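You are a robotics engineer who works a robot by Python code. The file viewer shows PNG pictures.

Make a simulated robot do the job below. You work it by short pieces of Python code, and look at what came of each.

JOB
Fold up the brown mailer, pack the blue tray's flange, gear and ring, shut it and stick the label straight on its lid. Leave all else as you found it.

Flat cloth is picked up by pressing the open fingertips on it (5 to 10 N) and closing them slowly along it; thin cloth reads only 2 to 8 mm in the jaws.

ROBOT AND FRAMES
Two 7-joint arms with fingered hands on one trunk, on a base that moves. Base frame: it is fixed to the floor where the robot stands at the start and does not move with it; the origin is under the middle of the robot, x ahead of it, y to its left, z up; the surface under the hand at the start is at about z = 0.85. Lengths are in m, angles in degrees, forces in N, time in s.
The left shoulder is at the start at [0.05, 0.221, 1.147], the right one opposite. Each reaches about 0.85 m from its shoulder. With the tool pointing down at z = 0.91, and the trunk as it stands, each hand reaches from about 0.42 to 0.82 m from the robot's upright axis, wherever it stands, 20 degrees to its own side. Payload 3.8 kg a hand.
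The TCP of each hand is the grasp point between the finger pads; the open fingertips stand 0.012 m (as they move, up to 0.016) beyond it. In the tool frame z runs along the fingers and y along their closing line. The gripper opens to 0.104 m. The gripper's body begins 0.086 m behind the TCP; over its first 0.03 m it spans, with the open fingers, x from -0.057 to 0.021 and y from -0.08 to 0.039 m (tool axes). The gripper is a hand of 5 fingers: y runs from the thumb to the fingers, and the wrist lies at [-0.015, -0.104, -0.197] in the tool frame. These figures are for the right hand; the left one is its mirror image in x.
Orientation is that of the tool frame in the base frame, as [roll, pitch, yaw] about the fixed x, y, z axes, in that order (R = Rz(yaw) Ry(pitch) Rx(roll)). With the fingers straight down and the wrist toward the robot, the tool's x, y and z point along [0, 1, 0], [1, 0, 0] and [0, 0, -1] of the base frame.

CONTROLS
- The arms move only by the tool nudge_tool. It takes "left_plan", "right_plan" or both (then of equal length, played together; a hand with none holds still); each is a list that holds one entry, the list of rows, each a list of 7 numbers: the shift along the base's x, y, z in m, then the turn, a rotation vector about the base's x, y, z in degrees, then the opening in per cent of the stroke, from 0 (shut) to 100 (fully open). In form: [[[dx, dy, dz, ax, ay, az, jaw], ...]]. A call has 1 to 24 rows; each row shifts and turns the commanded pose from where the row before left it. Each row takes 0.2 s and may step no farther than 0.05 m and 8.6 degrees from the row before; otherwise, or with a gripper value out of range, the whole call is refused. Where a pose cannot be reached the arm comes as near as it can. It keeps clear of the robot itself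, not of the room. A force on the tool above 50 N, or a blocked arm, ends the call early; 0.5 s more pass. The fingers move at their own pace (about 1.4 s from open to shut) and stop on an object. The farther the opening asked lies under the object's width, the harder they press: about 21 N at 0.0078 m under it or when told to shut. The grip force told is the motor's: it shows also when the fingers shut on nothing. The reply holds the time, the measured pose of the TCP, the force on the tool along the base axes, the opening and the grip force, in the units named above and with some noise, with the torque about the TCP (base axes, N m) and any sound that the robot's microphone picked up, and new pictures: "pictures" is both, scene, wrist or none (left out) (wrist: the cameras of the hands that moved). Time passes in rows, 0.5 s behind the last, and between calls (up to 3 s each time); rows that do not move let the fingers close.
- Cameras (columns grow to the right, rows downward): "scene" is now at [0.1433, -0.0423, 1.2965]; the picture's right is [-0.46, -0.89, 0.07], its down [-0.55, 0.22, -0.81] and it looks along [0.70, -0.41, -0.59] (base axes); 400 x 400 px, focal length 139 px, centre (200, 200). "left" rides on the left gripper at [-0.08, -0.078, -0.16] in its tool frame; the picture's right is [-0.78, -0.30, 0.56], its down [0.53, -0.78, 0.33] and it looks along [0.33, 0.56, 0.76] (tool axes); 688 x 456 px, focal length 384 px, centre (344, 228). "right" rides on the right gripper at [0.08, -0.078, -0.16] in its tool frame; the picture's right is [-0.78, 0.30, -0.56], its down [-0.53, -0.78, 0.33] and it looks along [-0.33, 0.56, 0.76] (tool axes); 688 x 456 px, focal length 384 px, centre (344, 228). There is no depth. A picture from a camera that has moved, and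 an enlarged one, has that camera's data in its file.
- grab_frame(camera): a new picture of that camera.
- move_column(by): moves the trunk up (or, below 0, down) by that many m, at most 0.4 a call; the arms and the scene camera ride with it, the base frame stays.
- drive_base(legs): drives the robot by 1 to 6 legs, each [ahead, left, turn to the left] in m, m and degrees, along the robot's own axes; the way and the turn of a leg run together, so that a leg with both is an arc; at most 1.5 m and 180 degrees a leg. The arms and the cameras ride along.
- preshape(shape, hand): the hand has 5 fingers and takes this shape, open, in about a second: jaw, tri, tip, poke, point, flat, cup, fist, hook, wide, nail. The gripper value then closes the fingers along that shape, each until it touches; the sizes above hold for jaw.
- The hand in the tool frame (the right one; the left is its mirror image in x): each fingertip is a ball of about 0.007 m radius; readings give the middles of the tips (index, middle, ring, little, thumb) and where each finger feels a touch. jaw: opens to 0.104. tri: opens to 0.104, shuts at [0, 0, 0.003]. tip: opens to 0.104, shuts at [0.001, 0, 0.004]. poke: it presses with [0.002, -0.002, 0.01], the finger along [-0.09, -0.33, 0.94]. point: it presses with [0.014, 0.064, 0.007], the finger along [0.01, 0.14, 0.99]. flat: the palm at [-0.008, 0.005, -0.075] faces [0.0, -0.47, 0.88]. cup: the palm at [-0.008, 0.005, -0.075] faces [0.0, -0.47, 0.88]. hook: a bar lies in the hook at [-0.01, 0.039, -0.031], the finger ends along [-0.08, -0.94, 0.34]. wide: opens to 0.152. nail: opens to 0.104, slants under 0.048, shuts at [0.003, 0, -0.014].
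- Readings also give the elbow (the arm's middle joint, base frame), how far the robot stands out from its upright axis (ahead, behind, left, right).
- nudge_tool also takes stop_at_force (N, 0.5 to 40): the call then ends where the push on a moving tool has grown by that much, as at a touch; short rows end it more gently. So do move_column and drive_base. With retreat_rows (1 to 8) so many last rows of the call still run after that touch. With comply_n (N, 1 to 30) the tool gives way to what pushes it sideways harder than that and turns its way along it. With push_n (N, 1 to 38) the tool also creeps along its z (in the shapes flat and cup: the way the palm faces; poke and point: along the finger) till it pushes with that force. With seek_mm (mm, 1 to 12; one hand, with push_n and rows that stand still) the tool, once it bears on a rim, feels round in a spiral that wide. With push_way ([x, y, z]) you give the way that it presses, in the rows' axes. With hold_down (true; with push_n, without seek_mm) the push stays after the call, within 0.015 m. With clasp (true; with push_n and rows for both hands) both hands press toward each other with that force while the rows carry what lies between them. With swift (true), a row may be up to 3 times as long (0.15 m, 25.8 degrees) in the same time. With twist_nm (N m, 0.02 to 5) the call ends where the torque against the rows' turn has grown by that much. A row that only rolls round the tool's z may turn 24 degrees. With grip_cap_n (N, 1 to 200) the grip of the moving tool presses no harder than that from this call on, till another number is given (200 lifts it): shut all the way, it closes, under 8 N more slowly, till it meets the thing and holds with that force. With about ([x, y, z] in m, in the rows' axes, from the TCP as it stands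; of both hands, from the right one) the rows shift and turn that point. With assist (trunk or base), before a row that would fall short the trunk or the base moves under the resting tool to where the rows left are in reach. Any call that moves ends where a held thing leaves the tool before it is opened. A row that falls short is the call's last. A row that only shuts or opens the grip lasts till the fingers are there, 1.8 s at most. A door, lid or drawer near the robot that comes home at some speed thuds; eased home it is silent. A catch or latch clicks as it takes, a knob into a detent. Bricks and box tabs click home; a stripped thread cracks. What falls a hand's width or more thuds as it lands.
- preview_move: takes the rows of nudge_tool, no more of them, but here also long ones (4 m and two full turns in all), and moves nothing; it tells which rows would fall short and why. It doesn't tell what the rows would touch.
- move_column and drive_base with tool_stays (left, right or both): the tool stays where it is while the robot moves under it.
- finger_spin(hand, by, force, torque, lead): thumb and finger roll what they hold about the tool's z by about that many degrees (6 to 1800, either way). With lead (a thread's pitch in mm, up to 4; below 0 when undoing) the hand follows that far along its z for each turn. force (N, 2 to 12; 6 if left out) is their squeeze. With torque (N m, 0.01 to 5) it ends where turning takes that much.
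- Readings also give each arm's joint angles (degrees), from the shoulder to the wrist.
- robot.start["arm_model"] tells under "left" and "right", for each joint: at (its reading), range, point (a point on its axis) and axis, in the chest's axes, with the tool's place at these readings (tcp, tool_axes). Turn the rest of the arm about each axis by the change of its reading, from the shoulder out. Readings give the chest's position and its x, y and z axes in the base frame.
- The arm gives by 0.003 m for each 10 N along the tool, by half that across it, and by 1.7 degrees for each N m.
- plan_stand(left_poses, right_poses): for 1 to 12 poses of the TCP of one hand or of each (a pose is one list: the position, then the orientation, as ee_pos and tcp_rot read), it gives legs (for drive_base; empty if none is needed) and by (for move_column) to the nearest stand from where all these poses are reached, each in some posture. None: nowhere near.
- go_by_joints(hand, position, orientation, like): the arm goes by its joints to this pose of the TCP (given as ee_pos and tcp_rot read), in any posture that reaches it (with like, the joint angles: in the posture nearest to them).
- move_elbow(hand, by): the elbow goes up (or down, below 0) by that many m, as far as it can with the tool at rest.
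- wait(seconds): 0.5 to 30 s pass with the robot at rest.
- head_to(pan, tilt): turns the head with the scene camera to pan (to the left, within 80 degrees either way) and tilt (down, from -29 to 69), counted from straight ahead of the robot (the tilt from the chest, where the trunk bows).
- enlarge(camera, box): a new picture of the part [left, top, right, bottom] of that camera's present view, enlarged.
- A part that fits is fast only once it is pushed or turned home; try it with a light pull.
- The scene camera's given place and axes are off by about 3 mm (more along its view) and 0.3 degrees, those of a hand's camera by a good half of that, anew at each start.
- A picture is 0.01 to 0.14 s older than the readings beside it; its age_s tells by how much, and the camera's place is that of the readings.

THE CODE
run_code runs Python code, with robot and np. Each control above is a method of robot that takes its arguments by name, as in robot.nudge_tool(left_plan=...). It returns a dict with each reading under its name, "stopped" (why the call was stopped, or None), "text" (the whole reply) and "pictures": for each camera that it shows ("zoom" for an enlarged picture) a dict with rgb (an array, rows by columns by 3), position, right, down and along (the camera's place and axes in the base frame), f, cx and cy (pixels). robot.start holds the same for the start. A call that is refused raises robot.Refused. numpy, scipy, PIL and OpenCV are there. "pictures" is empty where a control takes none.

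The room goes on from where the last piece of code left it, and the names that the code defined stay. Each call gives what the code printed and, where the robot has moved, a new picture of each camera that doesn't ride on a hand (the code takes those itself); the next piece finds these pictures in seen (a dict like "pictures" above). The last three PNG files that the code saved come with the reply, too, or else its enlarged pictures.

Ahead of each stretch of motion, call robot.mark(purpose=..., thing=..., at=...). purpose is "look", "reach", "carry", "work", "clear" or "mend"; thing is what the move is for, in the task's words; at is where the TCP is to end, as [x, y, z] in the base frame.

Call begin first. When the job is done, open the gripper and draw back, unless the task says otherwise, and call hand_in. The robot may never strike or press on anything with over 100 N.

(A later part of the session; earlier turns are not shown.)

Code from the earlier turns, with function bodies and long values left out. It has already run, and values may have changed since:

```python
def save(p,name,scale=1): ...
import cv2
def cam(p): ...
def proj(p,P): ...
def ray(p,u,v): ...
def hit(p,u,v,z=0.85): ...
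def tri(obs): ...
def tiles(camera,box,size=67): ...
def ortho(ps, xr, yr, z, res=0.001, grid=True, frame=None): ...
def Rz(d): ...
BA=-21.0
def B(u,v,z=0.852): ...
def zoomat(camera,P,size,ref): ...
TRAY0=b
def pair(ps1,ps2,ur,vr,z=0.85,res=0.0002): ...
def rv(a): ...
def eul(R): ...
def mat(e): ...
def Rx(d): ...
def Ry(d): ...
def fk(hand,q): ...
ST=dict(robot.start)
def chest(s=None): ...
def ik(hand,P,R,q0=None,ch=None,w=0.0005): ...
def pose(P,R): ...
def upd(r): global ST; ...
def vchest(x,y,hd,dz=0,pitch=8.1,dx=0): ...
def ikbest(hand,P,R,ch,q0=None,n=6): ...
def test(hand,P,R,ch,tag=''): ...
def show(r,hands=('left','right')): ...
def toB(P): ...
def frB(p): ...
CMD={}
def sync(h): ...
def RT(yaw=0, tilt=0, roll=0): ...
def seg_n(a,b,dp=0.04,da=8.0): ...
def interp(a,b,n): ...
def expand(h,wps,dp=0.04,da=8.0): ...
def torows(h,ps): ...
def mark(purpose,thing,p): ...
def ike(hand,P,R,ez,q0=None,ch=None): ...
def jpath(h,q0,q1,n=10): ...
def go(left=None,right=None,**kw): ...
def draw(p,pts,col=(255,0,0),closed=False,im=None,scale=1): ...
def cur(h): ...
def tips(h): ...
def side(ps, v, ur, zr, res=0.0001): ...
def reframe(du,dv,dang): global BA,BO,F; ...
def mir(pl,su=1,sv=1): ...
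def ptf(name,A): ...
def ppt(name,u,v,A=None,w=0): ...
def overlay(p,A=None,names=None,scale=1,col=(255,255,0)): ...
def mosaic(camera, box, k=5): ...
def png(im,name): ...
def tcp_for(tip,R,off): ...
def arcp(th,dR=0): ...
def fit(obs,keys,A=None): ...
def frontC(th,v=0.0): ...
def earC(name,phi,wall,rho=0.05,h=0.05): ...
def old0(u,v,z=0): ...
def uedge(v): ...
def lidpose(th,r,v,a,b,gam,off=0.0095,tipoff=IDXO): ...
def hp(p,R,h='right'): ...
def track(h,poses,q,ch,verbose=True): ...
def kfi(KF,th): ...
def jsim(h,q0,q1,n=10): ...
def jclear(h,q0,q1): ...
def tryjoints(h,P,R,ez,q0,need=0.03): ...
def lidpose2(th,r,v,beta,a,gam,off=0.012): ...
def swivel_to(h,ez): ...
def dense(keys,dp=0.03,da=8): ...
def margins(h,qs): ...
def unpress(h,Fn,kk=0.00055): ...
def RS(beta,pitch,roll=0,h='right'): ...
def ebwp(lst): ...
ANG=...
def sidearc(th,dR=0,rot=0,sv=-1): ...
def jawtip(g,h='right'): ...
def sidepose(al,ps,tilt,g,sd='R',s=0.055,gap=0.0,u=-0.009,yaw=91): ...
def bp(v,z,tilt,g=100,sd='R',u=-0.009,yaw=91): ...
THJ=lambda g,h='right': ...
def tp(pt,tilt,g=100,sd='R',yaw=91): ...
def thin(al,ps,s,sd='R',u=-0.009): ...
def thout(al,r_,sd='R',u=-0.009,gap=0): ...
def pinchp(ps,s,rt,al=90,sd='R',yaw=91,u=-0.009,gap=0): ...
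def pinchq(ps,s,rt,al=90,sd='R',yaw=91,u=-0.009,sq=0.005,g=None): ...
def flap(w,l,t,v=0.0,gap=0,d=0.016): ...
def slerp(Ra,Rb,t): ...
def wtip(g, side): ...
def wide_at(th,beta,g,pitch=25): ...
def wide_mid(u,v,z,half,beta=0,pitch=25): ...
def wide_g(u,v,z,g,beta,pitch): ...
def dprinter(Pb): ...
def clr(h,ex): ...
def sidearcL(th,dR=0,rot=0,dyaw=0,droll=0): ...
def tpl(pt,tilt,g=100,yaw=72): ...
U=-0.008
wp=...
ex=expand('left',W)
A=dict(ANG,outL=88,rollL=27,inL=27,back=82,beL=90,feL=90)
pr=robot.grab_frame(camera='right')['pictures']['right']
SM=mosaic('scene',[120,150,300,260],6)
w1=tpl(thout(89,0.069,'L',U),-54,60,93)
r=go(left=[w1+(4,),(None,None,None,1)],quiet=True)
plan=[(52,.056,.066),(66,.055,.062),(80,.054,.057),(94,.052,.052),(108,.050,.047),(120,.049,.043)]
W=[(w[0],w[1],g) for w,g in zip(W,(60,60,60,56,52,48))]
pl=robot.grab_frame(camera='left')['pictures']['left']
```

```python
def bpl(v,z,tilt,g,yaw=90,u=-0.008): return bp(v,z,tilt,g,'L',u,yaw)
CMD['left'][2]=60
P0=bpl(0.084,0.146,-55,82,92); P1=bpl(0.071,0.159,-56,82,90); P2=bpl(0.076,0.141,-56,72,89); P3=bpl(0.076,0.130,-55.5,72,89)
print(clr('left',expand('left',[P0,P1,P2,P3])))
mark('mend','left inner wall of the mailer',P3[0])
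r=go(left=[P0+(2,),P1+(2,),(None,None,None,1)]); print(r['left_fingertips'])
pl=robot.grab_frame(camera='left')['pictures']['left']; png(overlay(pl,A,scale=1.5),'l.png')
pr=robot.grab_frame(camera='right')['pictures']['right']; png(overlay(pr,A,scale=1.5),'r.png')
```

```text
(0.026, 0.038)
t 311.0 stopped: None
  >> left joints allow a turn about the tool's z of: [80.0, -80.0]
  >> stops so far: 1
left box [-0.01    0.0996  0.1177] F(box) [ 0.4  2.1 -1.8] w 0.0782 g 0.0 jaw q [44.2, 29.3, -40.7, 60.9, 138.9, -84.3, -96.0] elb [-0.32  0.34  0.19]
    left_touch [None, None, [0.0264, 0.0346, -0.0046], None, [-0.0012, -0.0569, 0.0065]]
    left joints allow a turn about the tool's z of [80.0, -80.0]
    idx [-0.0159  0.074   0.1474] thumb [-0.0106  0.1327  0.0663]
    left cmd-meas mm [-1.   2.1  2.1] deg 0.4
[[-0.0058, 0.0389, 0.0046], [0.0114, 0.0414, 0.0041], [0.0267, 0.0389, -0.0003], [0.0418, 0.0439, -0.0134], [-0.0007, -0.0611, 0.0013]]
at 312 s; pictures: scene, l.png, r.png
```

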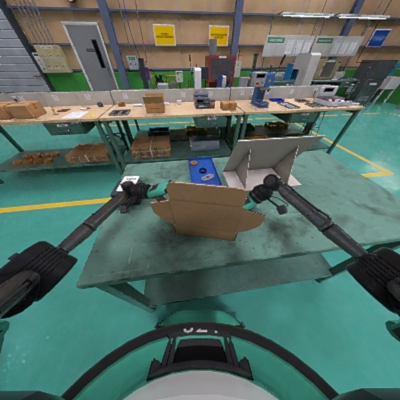

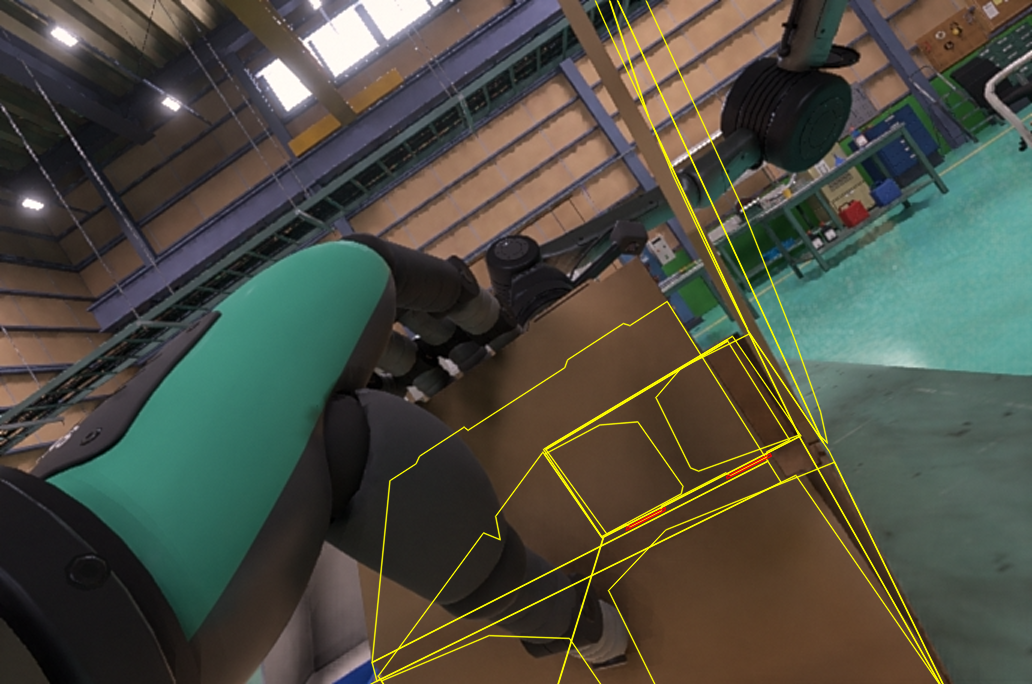

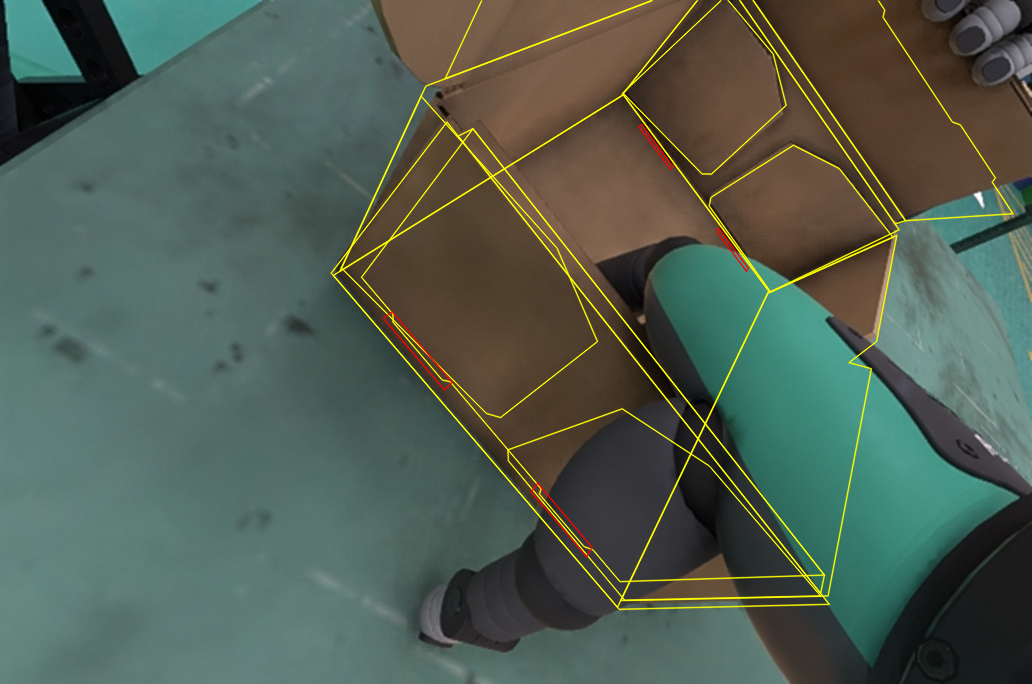

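```python
TS_=np.array([0,-0.060,0.0015])
def tps(v,z,tilt,g,yaw=88,u=-0.009): R=RT(-yaw,tilt); return (tcp_for([u,v,z],R,TS_),R,g)
Q0=tps(0.130,0.067,-58,100); Q1=tps(0.129,0.066,-60,66); Q2=tps(0.128,0.046,-60,66)
print(clr('left',expand('left',[Q0,Q1,Q2])))
mark('mend','left inner wall of the mailer',Q2[0])
r=go(left=[Q0+(1,),(None,None,100,1),(Q1[0],Q1[1],100,1),(None,None,66,1),Q2+(3,),(None,None,None,1)]); print(r['left_fingertips'])
A=dict(A,outL=92)
pl=robot.grab_frame(camera='left')['pictures']['left']; png(overlay(pl,A,scale=1.5),'l.png')
pr=robot.grab_frame(camera='right')['pictures']['right']; png(overlay(pr,A,scale=1.5),'r.png')
```

```text
(0.019, 0.039)
t 314.4 stopped: None
  >> left joints allow a turn about the tool's z of: [50.0, -90.0]
  >> stops so far: 1
left box [-0.0056  0.1062  0.1076] F(box) [-3.2 12.6 23.6] w 0.084 g 4.7 jaw q [43.3, 28.4, -40.5, 57.6, 141.5, -84.5, -99.5] elb [-0.31  0.33  0.19]
    left_touch [[-0.0061, 0.0459, 0.0004], [0.0106, 0.0451, 0.002], [0.0291, 0.0487, 0.0], None, [-0.0022, -0.0479, 0.0065]]
    left joints allow a turn about the tool's z of [50.0, -90.0]
    idx [-0.011   0.0769  0.149 ] thumb [-0.0087  0.1296  0.0625]
    left cmd-meas mm [-2.4 -6.9 -8.9] deg 1.0
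[[-0.0062, 0.0505, 0.0036], [0.0104, 0.0507, 0.0048], [0.0282, 0.0516, 0.0007], [0.0422, 0.0405, -0.0116], [-0.0025, -0.0507, 0.0031]]
at 314 s; pictures: scene, l.png, r.png
```

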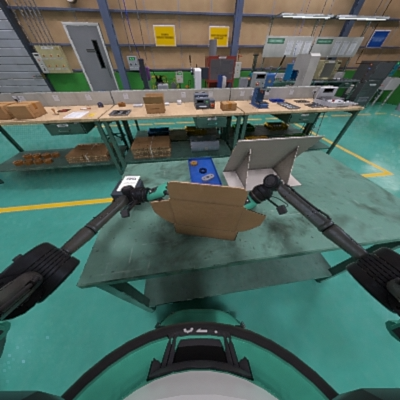

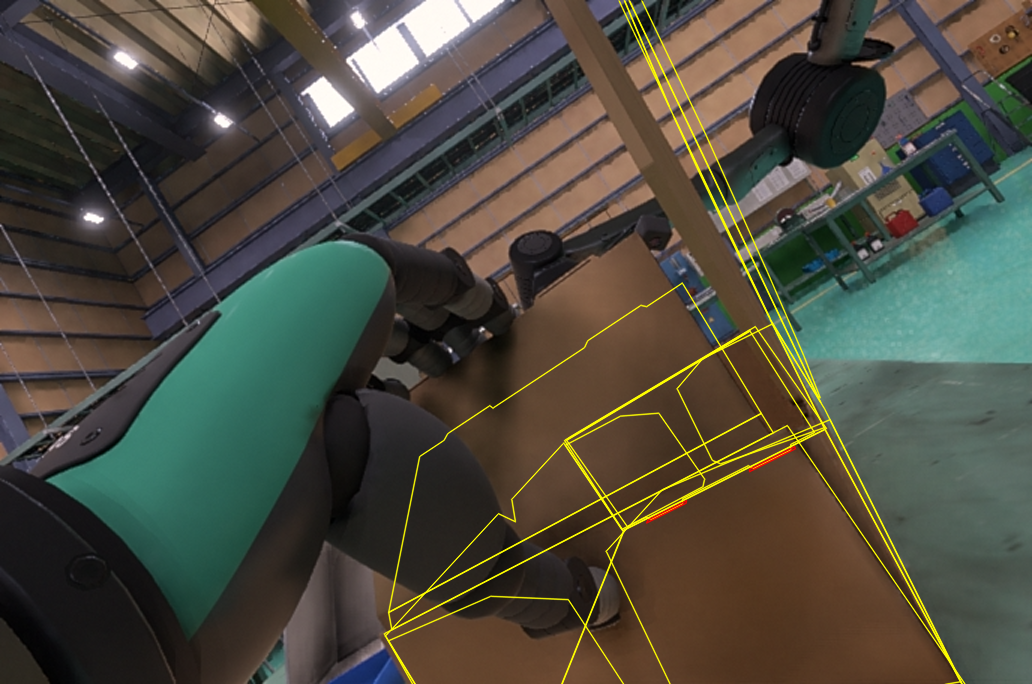

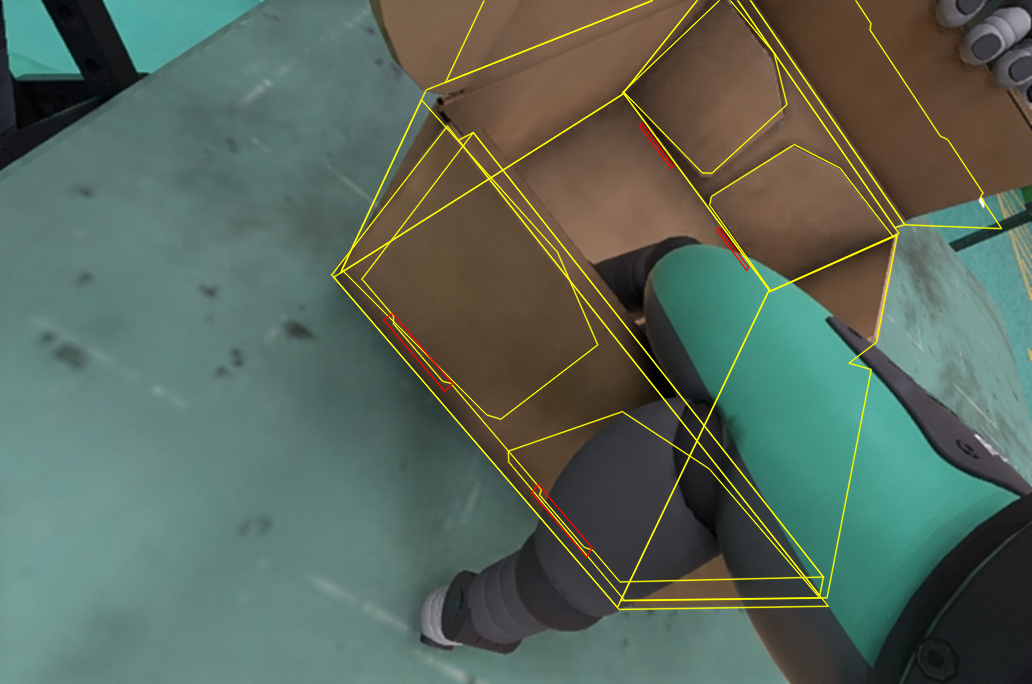

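```python
Q0=tps(0.131,0.064,-61,100,86); Q1=tps(0.1305,0.062,-70,100,78); Q2=tps(0.130,0.048,-69.5,60,78)
ex=expand('left',[Q0,Q1,Q2]); print(clr('left',ex))
qs=track('left',[(toB(x[0]),x[1]) for x in ex],ST['left_joint angles'],None,False); print(margins('left',qs),np.round(qs[-1]))
mark('mend','left inner wall of the mailer',Q2[0])
r=go(left=[(Q0[0],Q0[1],100,2),(None,None,100,1),Q1+(3,),(None,None,60,1),(None,None,60,1)]); print(r['left_fingertips'])
A=dict(A,outL=90,rollL=19,inL=19)
pl=robot.grab_frame(camera='left')['pictures']['left']; png(overlay(pl,A,scale=1.5),'l.png')
pr=robot.grab_frame(camera='right')['pictures']['right']; png(overlay(pr,A,scale=1.5),'r.png')
```

```text
(0.031, 0.028)
[ 99.  51. 108.  60.  15.  34.  67.] [  33.   28.  -34.   62.  148.  -79. -105.]
t 318.4 stopped: None
  >> left joints allow a turn about the tool's z of: [80.0, -90.0]
  >> stops so far: 1
left box [-0.0017  0.1165  0.1153] F(box) [-0.5 10.7 -2.8] w 0.0669 g 0.2 jaw q [31.2, 26.3, -26.3, 64.2, 142.2, -79.9, -101.0] elb [-0.35  0.33  0.16]
    left_mean force [4.81, 9.73, -2.81]
    left_touch [None, None, None, None, [-0.0009, -0.0494, 0.0105]]
    left joints allow a turn about the tool's z of [80.0, -90.0]
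    idx [-0.0038  0.0984  0.1491] thumb [-0.0022  0.1314  0.0717]
    left cmd-meas mm [-3.3 -4.7  3.6] deg 0.8
[[-0.0056, 0.0377, 0.0042], [0.0107, 0.0381, 0.004], [0.0272, 0.0395, 0.0002], [0.0425, 0.0376, -0.0109], [0.0024, -0.046, 0.0017]]
at 318 s; pictures: scene, l.png, r.png
```

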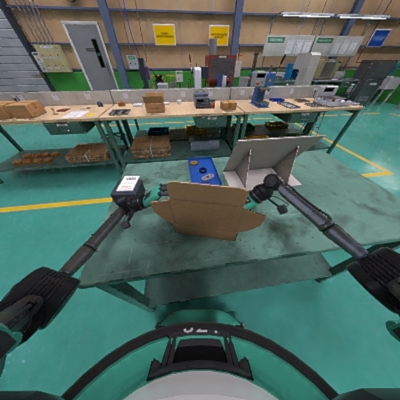

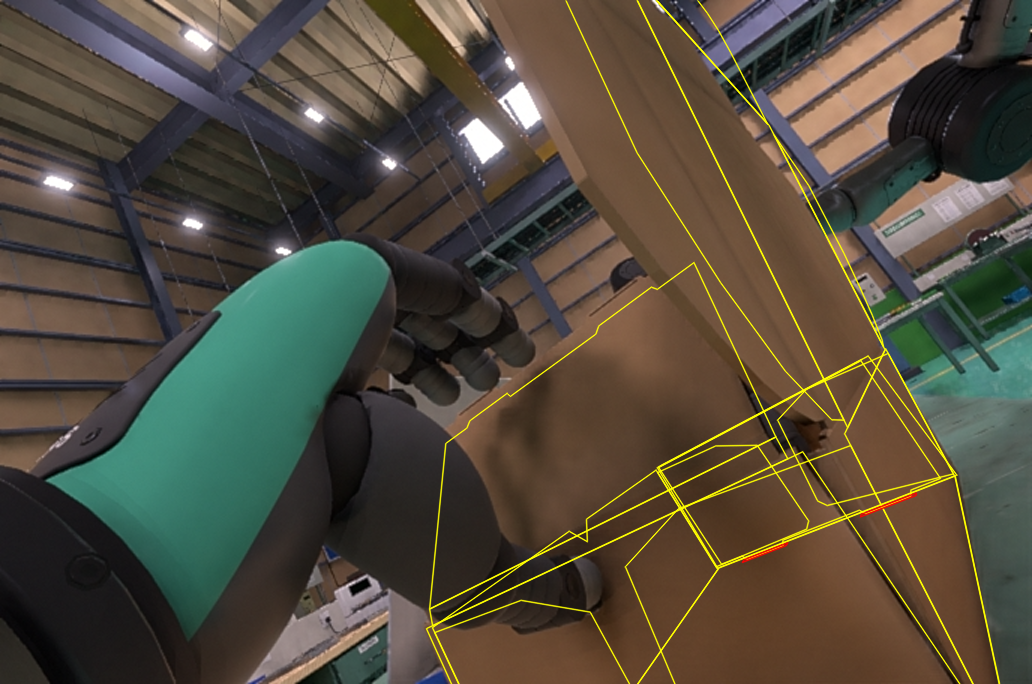

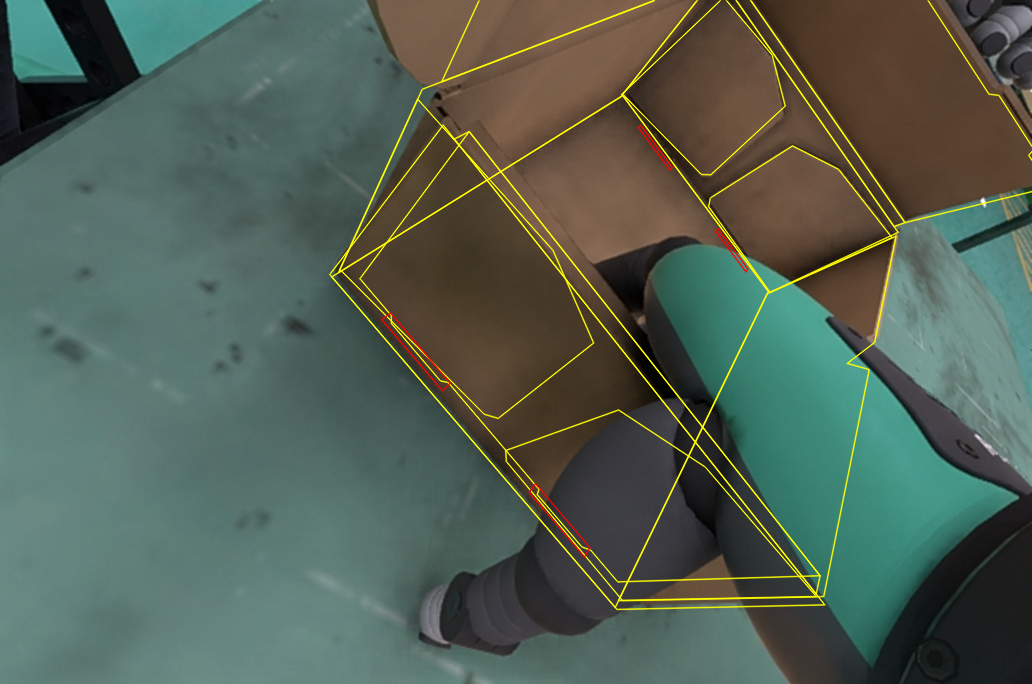

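```python
plan=[(40,.053,.060,79),(52,.053,.060,82),(66,.053,.058,86),(80,.052,.056,89),(94,.051,.052,92),(108,.050,.047,93),(120,.049,.043,93)]
W=[]
for (ps,s,rt,yw),g in zip(plan,(60,60,60,60,60,54,49)):
    w,t,ix=pinchp(ps,s,rt,al=88.5,sd='L',yaw=yw,u=-0.007); print(ps,round(t,1),w[2],ix.round(3)); W.append(tpl(thout(88.5,rt,'L',-0.007),t,g,yw))
print(clr('left',expand('left',W)))
mark('work','left inner wall of the mailer',W[-1][0])
r=go(left=W[:1],dp=0.008,da=4,quiet=True)
r=go(left=W[1:],dp=0.01,da=5,stop_at_force=13); print(r['left_fingertips']); show(r,['right'])
A=dict(A,outL=89,rollL=58,inL=60)
pl=robot.grab_frame(camera='left')['pictures']['left']; png(overlay(pl,A,scale=1.5),'l.png')
pr=robot.grab_frame(camera='right')['pictures']['right']; png(overlay(pr,A,scale=1.5),'r.png')
```

```text
40 -64.0 63.1 [-0.007  0.096  0.133]
52 -55.5 62.7 [-0.007  0.086  0.126]
66 -46.6 62.7 [-0.007  0.076  0.116]
80 -38.2 60.6 [-0.007  0.07   0.104]
94 -31.6 58.1 [-0.007  0.067  0.091]
108 -26.2 54.2 [-0.007  0.068  0.078]
120 -22.2 49.4 [-0.007  0.07   0.068]
(0.036, 0.026)
t 322.4 stopped: None
  >> left joints allow a turn about the tool's z of: [100.0, -230.0]
  >> stops so far: 1
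left box [-0.0067  0.1033  0.0579] F(box) [-0.1  2.2  1.8] w 0.0501 g 5.6 jaw q [50.6, 31.2, -48.8, 70.3, 110.1, -78.3, -82.2] elb [-0.3   0.34  0.21]
    left_touch [[-0.0062, 0.0268, 0.0069], [0.0107, 0.0271, 0.0073], None, None, [-0.001, -0.0256, 0.0047]]
    left joints allow a turn about the tool's z of [100.0, -230.0]
    idx [-0.0144  0.0724  0.0665] thumb [-0.0055  0.1324  0.0431]
    left cmd-meas mm [-1.9 -1.3  0.8] deg 0.3
[[-0.0062, 0.0321, 0.0039], [0.0112, 0.0315, 0.0032], [0.0267, 0.0299, 0.0], [0.0417, 0.0297, -0.0123], [-0.0001, -0.0326, 0.0026]]
t 322.4 stopped: None
  >> left joints allow a turn about the tool's z of: [100.0, -230.0]
  >> stops so far: 1
right box [ 0.0017 -0.1204  0.0136] F(box) [ 0.7 -8.2 32.9] w 0.0874 g 0.0 jaw q [41.1, 38.0, -40.7, 83.2, 88.2, -83.3, -76.3] elb [-0.23 -0.39  0.2 ]
    right_still pressing with 32
    right_touch [None, [-0.0088, 0.0527, 0.0117], None, None, None]
    idx [-0.021  -0.0745  0.0113] thumb [ 0.0196 -0.1695  0.0077]
at 323 s; pictures: scene, l.png, r.png
```

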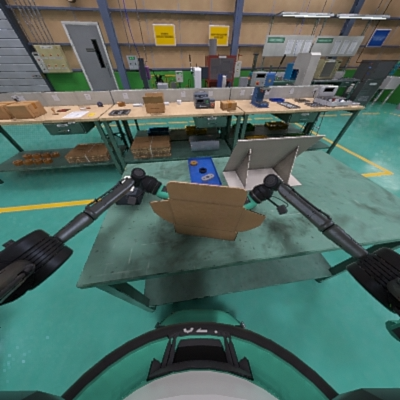

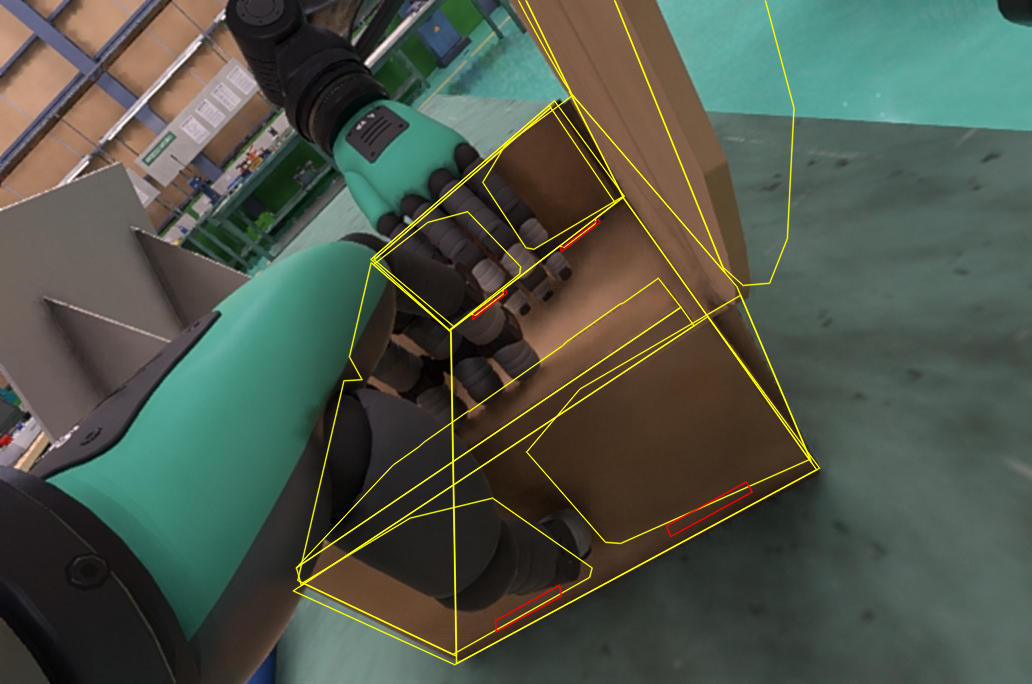

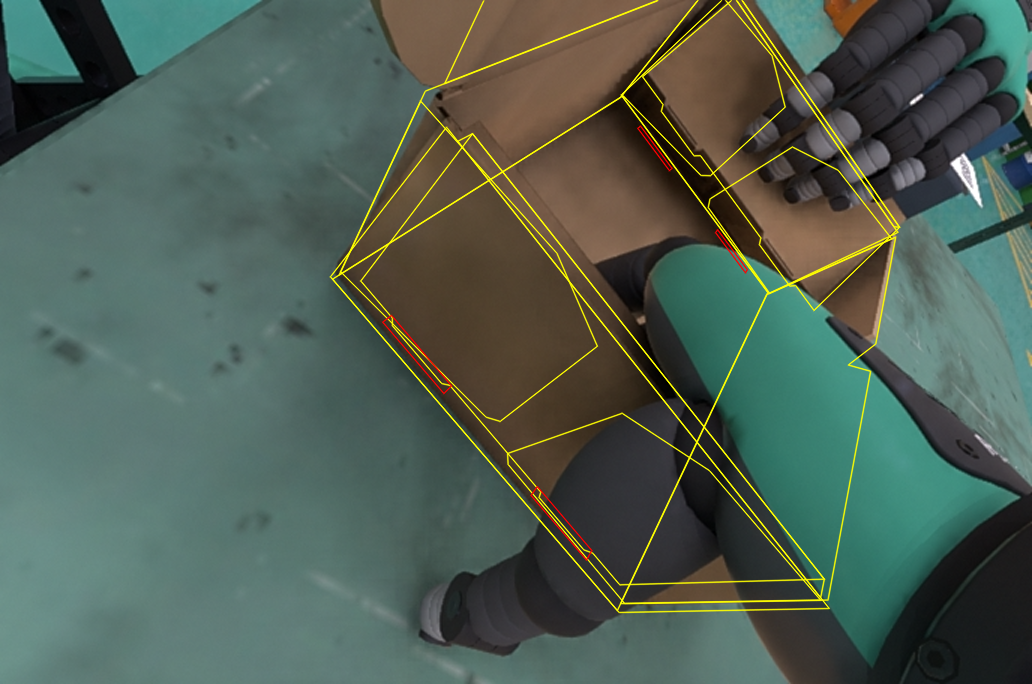

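```python
def rolled(w,th):
    Rb=Rz(BA).T@w[1]; return (w[0],Rz(BA)@Ry(th)@Rb,w[2])
plan=[(135,.047,.040,93,4),(150,.046,.037,92,8),(163,.045,.035,91.5,12),(170,.045,.033,91,15)]
W=[]
for ps,s,rt,yw,th in plan:
    w,t,ix,L=pinchq(ps,s,rt,al=89.5,sd='L',yaw=yw,u=-0.012,sq=0.001); print(ps,round(t,1),w[2],ix.round(3),w[0].round(3)); W.append(rolled(w,th)+(3,))
mark('work','left inner wall of the mailer',W[-1][0])
r=go(left=W,dp=0.008,da=4,stop_at_force=16)
Rf=Rz(BA)@Ry(15)@Rz(BA).T@RT(-91,-6)
if not r['stopped']:
    r=go(left=[([-0.012,0.1185,0.036],Rf,0,2),(None,None,0,11)],push_n=34,push_way=[0,0,-1]); print(r['left_wrist_torque'])
pr=robot.grab_frame(camera='right')['pictures']['right']; png(overlay(pr,dict(A,outL=90,rollL=90,inL=90),scale=1.5),'r.png')
z=mosaic('right',[400,0,620,220],4); png(np.clip((z['rgb']/255)**0.7*255,0,255).astype('uint8'),'z.png')
```

```text
135 -16.1 39.8 [-0.012  0.076  0.056] [-0.014  0.103  0.052]
150 -11.5 30.6 [-0.012  0.084  0.046] [-0.014  0.107  0.045]
163 -8.3 21.7 [-0.012  0.093  0.04 ] [-0.015  0.112  0.041]
170 -8.1 16.8 [-0.012  0.098  0.038] [-0.015  0.114  0.039]
t 325.6 stopped: None
  >> left joints allow a turn about the tool's z of: [30.0, -220.0]
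  >> stops so far: 1
left box [-0.0118  0.1162  0.0398] F(box) [1.6 4.1 6.3] w 0.0262 g 21.0 jaw q [59.2, 25.3, -56.8, 60.1, 102.4, -86.9, -69.2] elb [-0.26  0.32  0.24]
    left_touch [[-0.0047, 0.0123, 0.0041], [0.0109, 0.0147, 0.0042], [0.0274, 0.0154, 0.0009], [0.0417, 0.0136, -0.0113], [0.0004, -0.0101, 0.0023]]
    left joints allow a turn about the tool's z of [30.0, -220.0]
    idx [-0.017   0.0998  0.0405] thumb [-0.0123  0.1318  0.0373]
    left cmd-meas mm [-3.  -2.2 -0.9] deg 0.4
t 328.8 stopped: None
  >> left joints allow a turn about the tool's z of: [20.0, -210.0]
  >> stops so far: 1
left box [-0.0061  0.1228  0.0148] F(box) [-2.7 13.1 30.2] w 0.0223 g 21.0 jaw q [58.8, 23.5, -57.4, 56.0, 100.0, -85.7, -73.8] elb [-0.26  0.31  0.23]
    left_mean force [4.65, 11.78, 26.49]
    left_touch [[-0.0061, 0.0068, 0.0011], None, [0.031, 0.0134, 0.0065], [0.0484, 0.0134, -0.075], [-0.0049, -0.0032, -0.0014]]
    left joints allow a turn about the tool's z of [20.0, -210.0]
    idx [-0.012   0.111   0.0164] thumb [-0.0107  0.1303  0.0164]
    left cmd-meas mm [0. 0. 0.] deg 0.0
[-0.37, -0.85, -0.3]
at 329 s; pictures: scene, r.png, z.png
```

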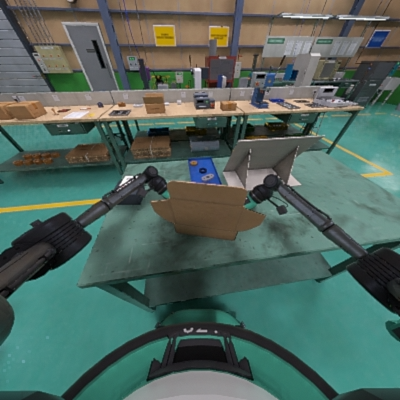

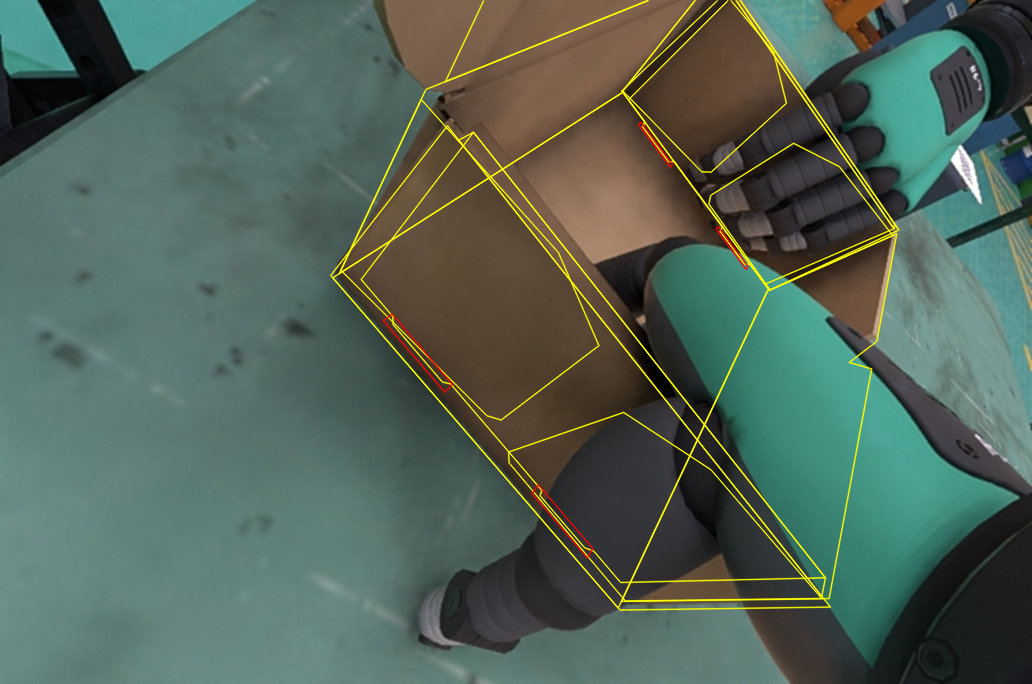

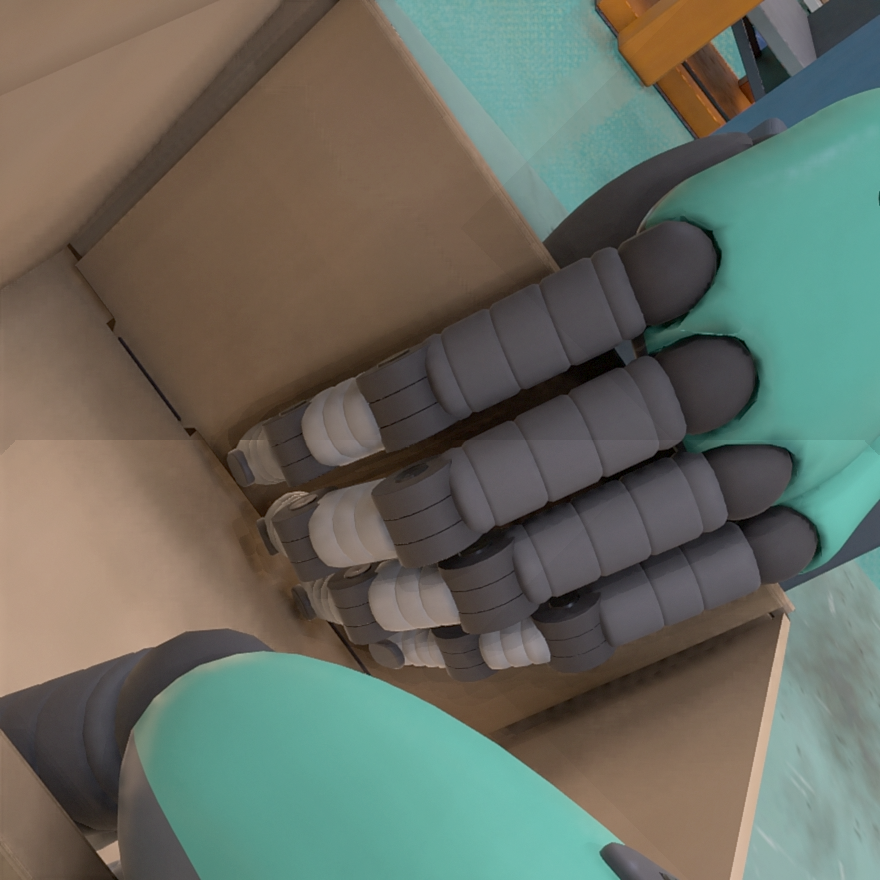

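```python
sync('left')
mark('work','left inner wall of the mailer',cur('left'))
r=go(left=[(cur('left')+[0,0.002,0],None,24,1),(None,None,24,6)],push_n=36,push_way=[0,0,-1]); print(r['left_wrist_torque'],r['left_fingertips'])
z=mosaic('right',[400,0,620,220],4); png(np.clip((z['rgb']/255)**0.7*255,0,255).astype('uint8'),'z.png')
z=mosaic('right',[405,50,475,130],6); png(cv2.resize(np.clip((z['rgb']/255)**0.6*255,0,255).astype('uint8'),None,fx=2,fy=2,interpolation=cv2.INTER_CUBIC),'z2.png')
```

```text
t 330.7 stopped: None
  >> left joints allow a turn about the tool's z of: [20.0, -210.0]
  >> stops so far: 1
left box [-0.0047  0.1194  0.0135] F(box) [-1.7  6.3 26.8] w 0.024 g 0.0 jaw q [58.2, 23.9, -57.0, 56.7, 100.2, -84.8, -74.1] elb [-0.27  0.31  0.23]
    left_mean force [1.77, 5.71, 25.75]
    left_touch [None, None, [0.0312, 0.0134, 0.0072], [0.0492, 0.0139, -0.0755], [-0.0056, -0.0049, 0.0007]]
    left joints allow a turn about the tool's z of [20.0, -210.0]
    idx [-0.0107  0.1076  0.0152] thumb [-0.0102  0.1294  0.0145]
    left cmd-meas mm [0. 0. 0.] deg 0.0
[-0.81, -1.14, 0.01] [[-0.0059, 0.0119, 0.001], [0.0104, 0.0151, 0.0006], [0.0271, 0.0149, -0.001], [0.0433, 0.0193, -0.0121], [-0.0058, -0.0098, -0.001]]
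at 331 s; pictures: scene, z.png, z2.png
```

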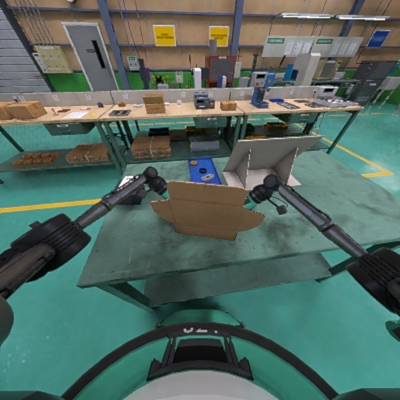

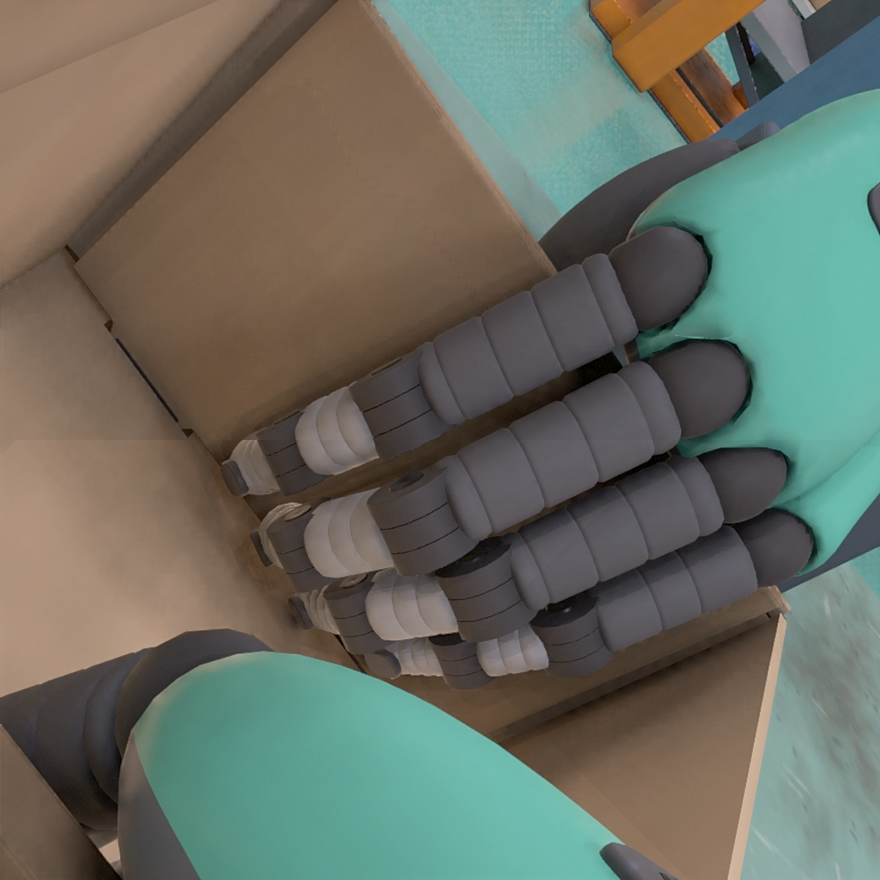

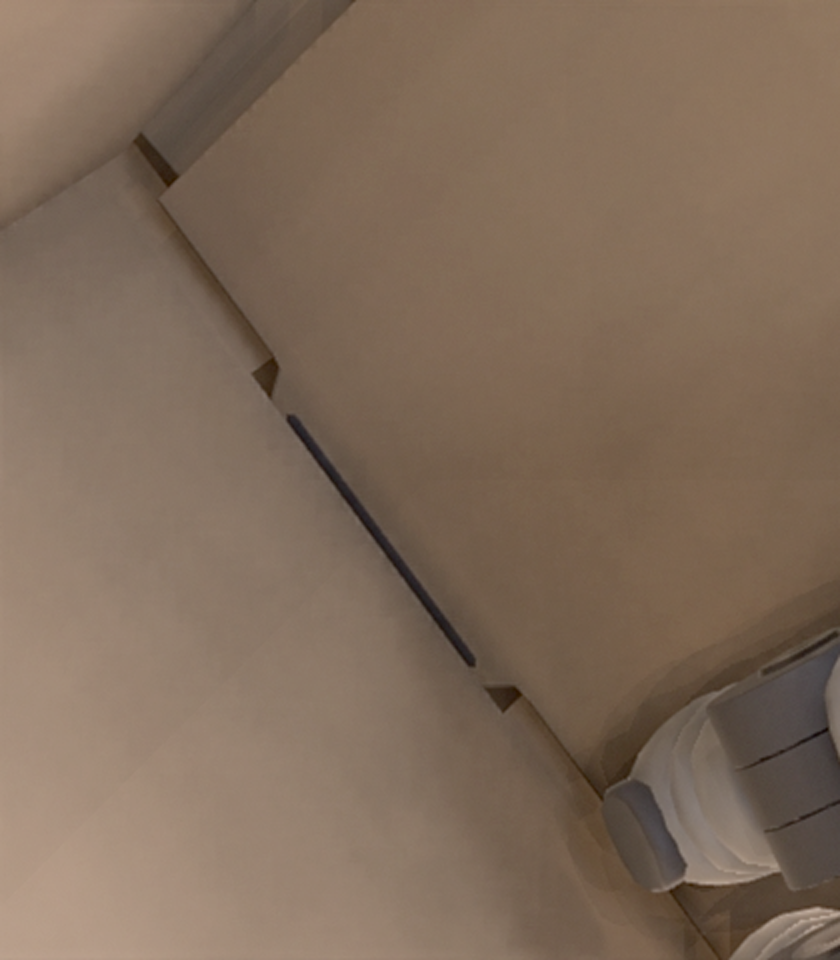

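```python
sync('left'); Rb=Rz(BA).T@CMD['left'][1]; off=np.array([0.049,0.014,-0.075]); piv=cur('left')+Rb@off; print(piv)
Rn=Rz(BA)@Ry(6)@Rb
mark('work','left inner wall of the mailer',tcp_for(piv,Rn,off))
r=go(left=[(tcp_for(piv,Rn,off),Rn,24,3),(None,None,24,6)],push_n=37,push_way=[0,0,-1]); print(r['left_wrist_torque'],r['left_fingertips'])
z=mosaic('right',[400,0,620,220],4); png(np.clip((z['rgb']/255)**0.7*255,0,255).astype('uint8'),'z.png')
z=mosaic('right',[405,50,475,130],6); png(cv2.resize(np.clip((z['rgb']/255)**0.6*255,0,255).astype('uint8'),None,fx=2,fy=2,interpolation=cv2.INTER_CUBIC),'z2.png')
```

```text
[0.05913703 0.11337724 0.0775805 ]
t 333.0 stopped: None
  >> left joints allow a turn about the tool's z of: [10.0, -200.0]
  >> stops so far: 1
left box [-0.0082  0.1205  0.0149] F(box) [-0.4  7.  36.3] w 0.0223 g 0.1 jaw q [59.5, 21.7, -57.2, 52.3, 100.8, -87.8, -74.1] elb [-0.26  0.31  0.23]
    left_mean force [2.29, 6.62, 36.66]
    left_touch [None, None, [0.0308, 0.0144, 0.0071], [0.0491, 0.0125, -0.0755], [-0.004, -0.0043, -0.0006]]
    left joints allow a turn about the tool's z of [10.0, -200.0]
    idx [-0.0141  0.1087  0.017 ] thumb [-0.0118  0.1309  0.0153]
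    left cmd-meas mm [0. 0. 0.] deg 0.0
[-1.48, -2.23, -0.21] [[-0.0059, 0.0119, 0.001], [0.0104, 0.0151, 0.0006], [0.0282, 0.0169, -0.0003], [0.0433, 0.0193, -0.0121], [-0.0038, -0.0103, -0.0007]]
at 333 s; pictures: scene, z.png, z2.png
```

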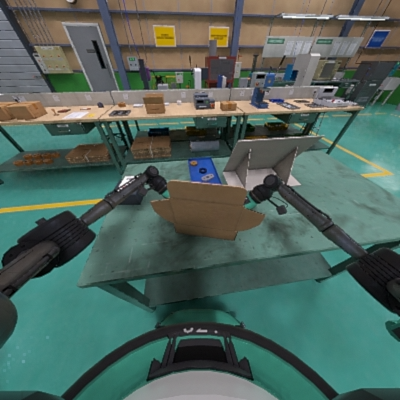

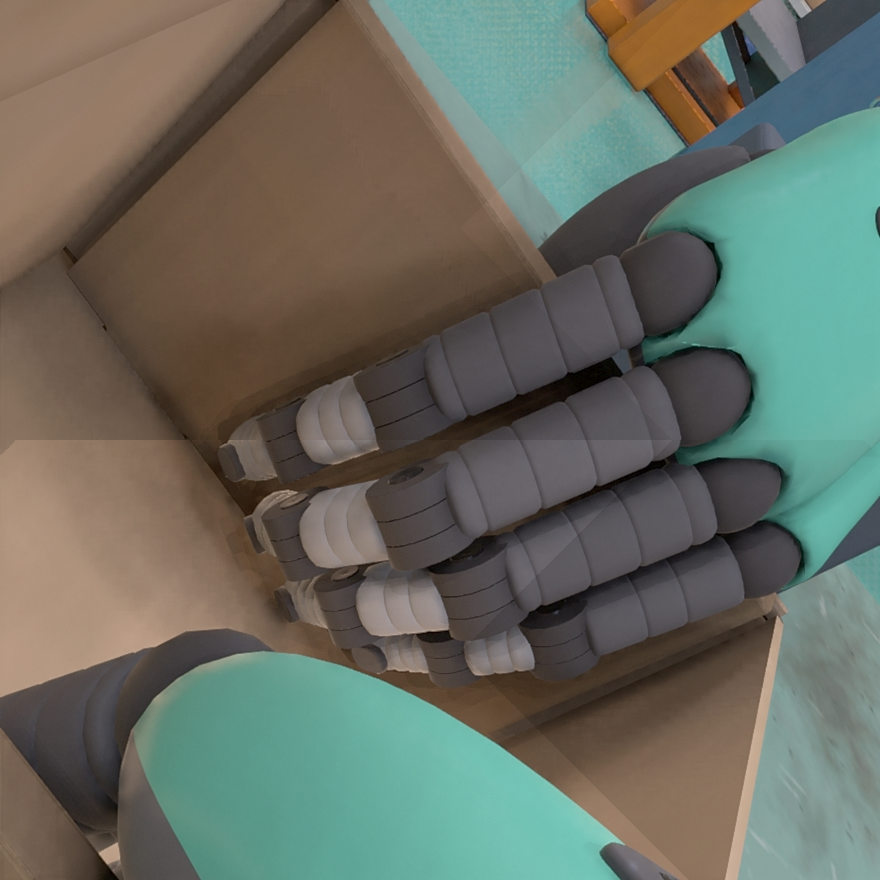

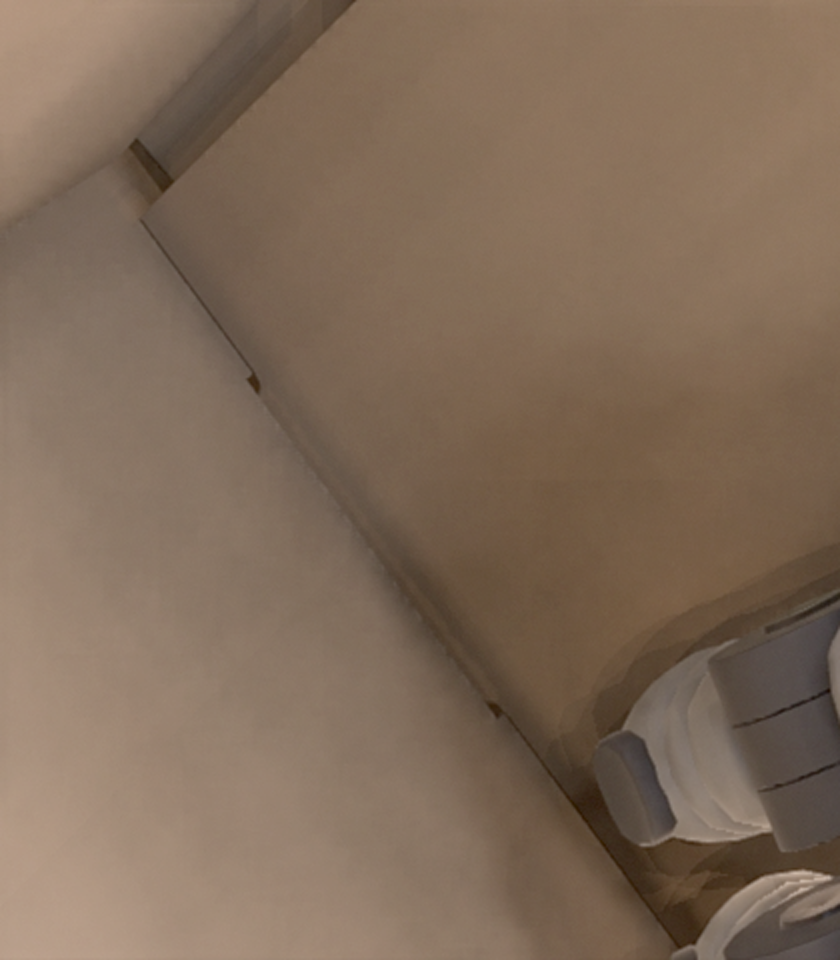

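```python
TZ=mosaic('scene',[183,155,226,192],6); png(cv2.resize(TZ['rgb'],None,fx=4.5,fy=4.5,interpolation=cv2.INTER_CUBIC),'t.png')
print(type(TRAY0)); png(cv2.resize(np.asarray(TRAY0['rgb']).astype('uint8'),None,fx=1.5,fy=1.5,interpolation=cv2.INTER_CUBIC),'t0.png'); print(TRAY0['position'],TRAY0['f'],TZ['position'])
pl=robot.grab_frame(camera='left')['pictures']['left']; png(overlay(pl,dict(ANG,outL=90,rollL=90,inL=90),scale=1.5),'l.png')
```

```text
<class 'dict'>
[ 0.3418 -0.2693  1.2244] 1320.6 [ 0.2013 -0.0017  1.3662]
at 333 s; pictures: t.png, t0.png, l.png
```

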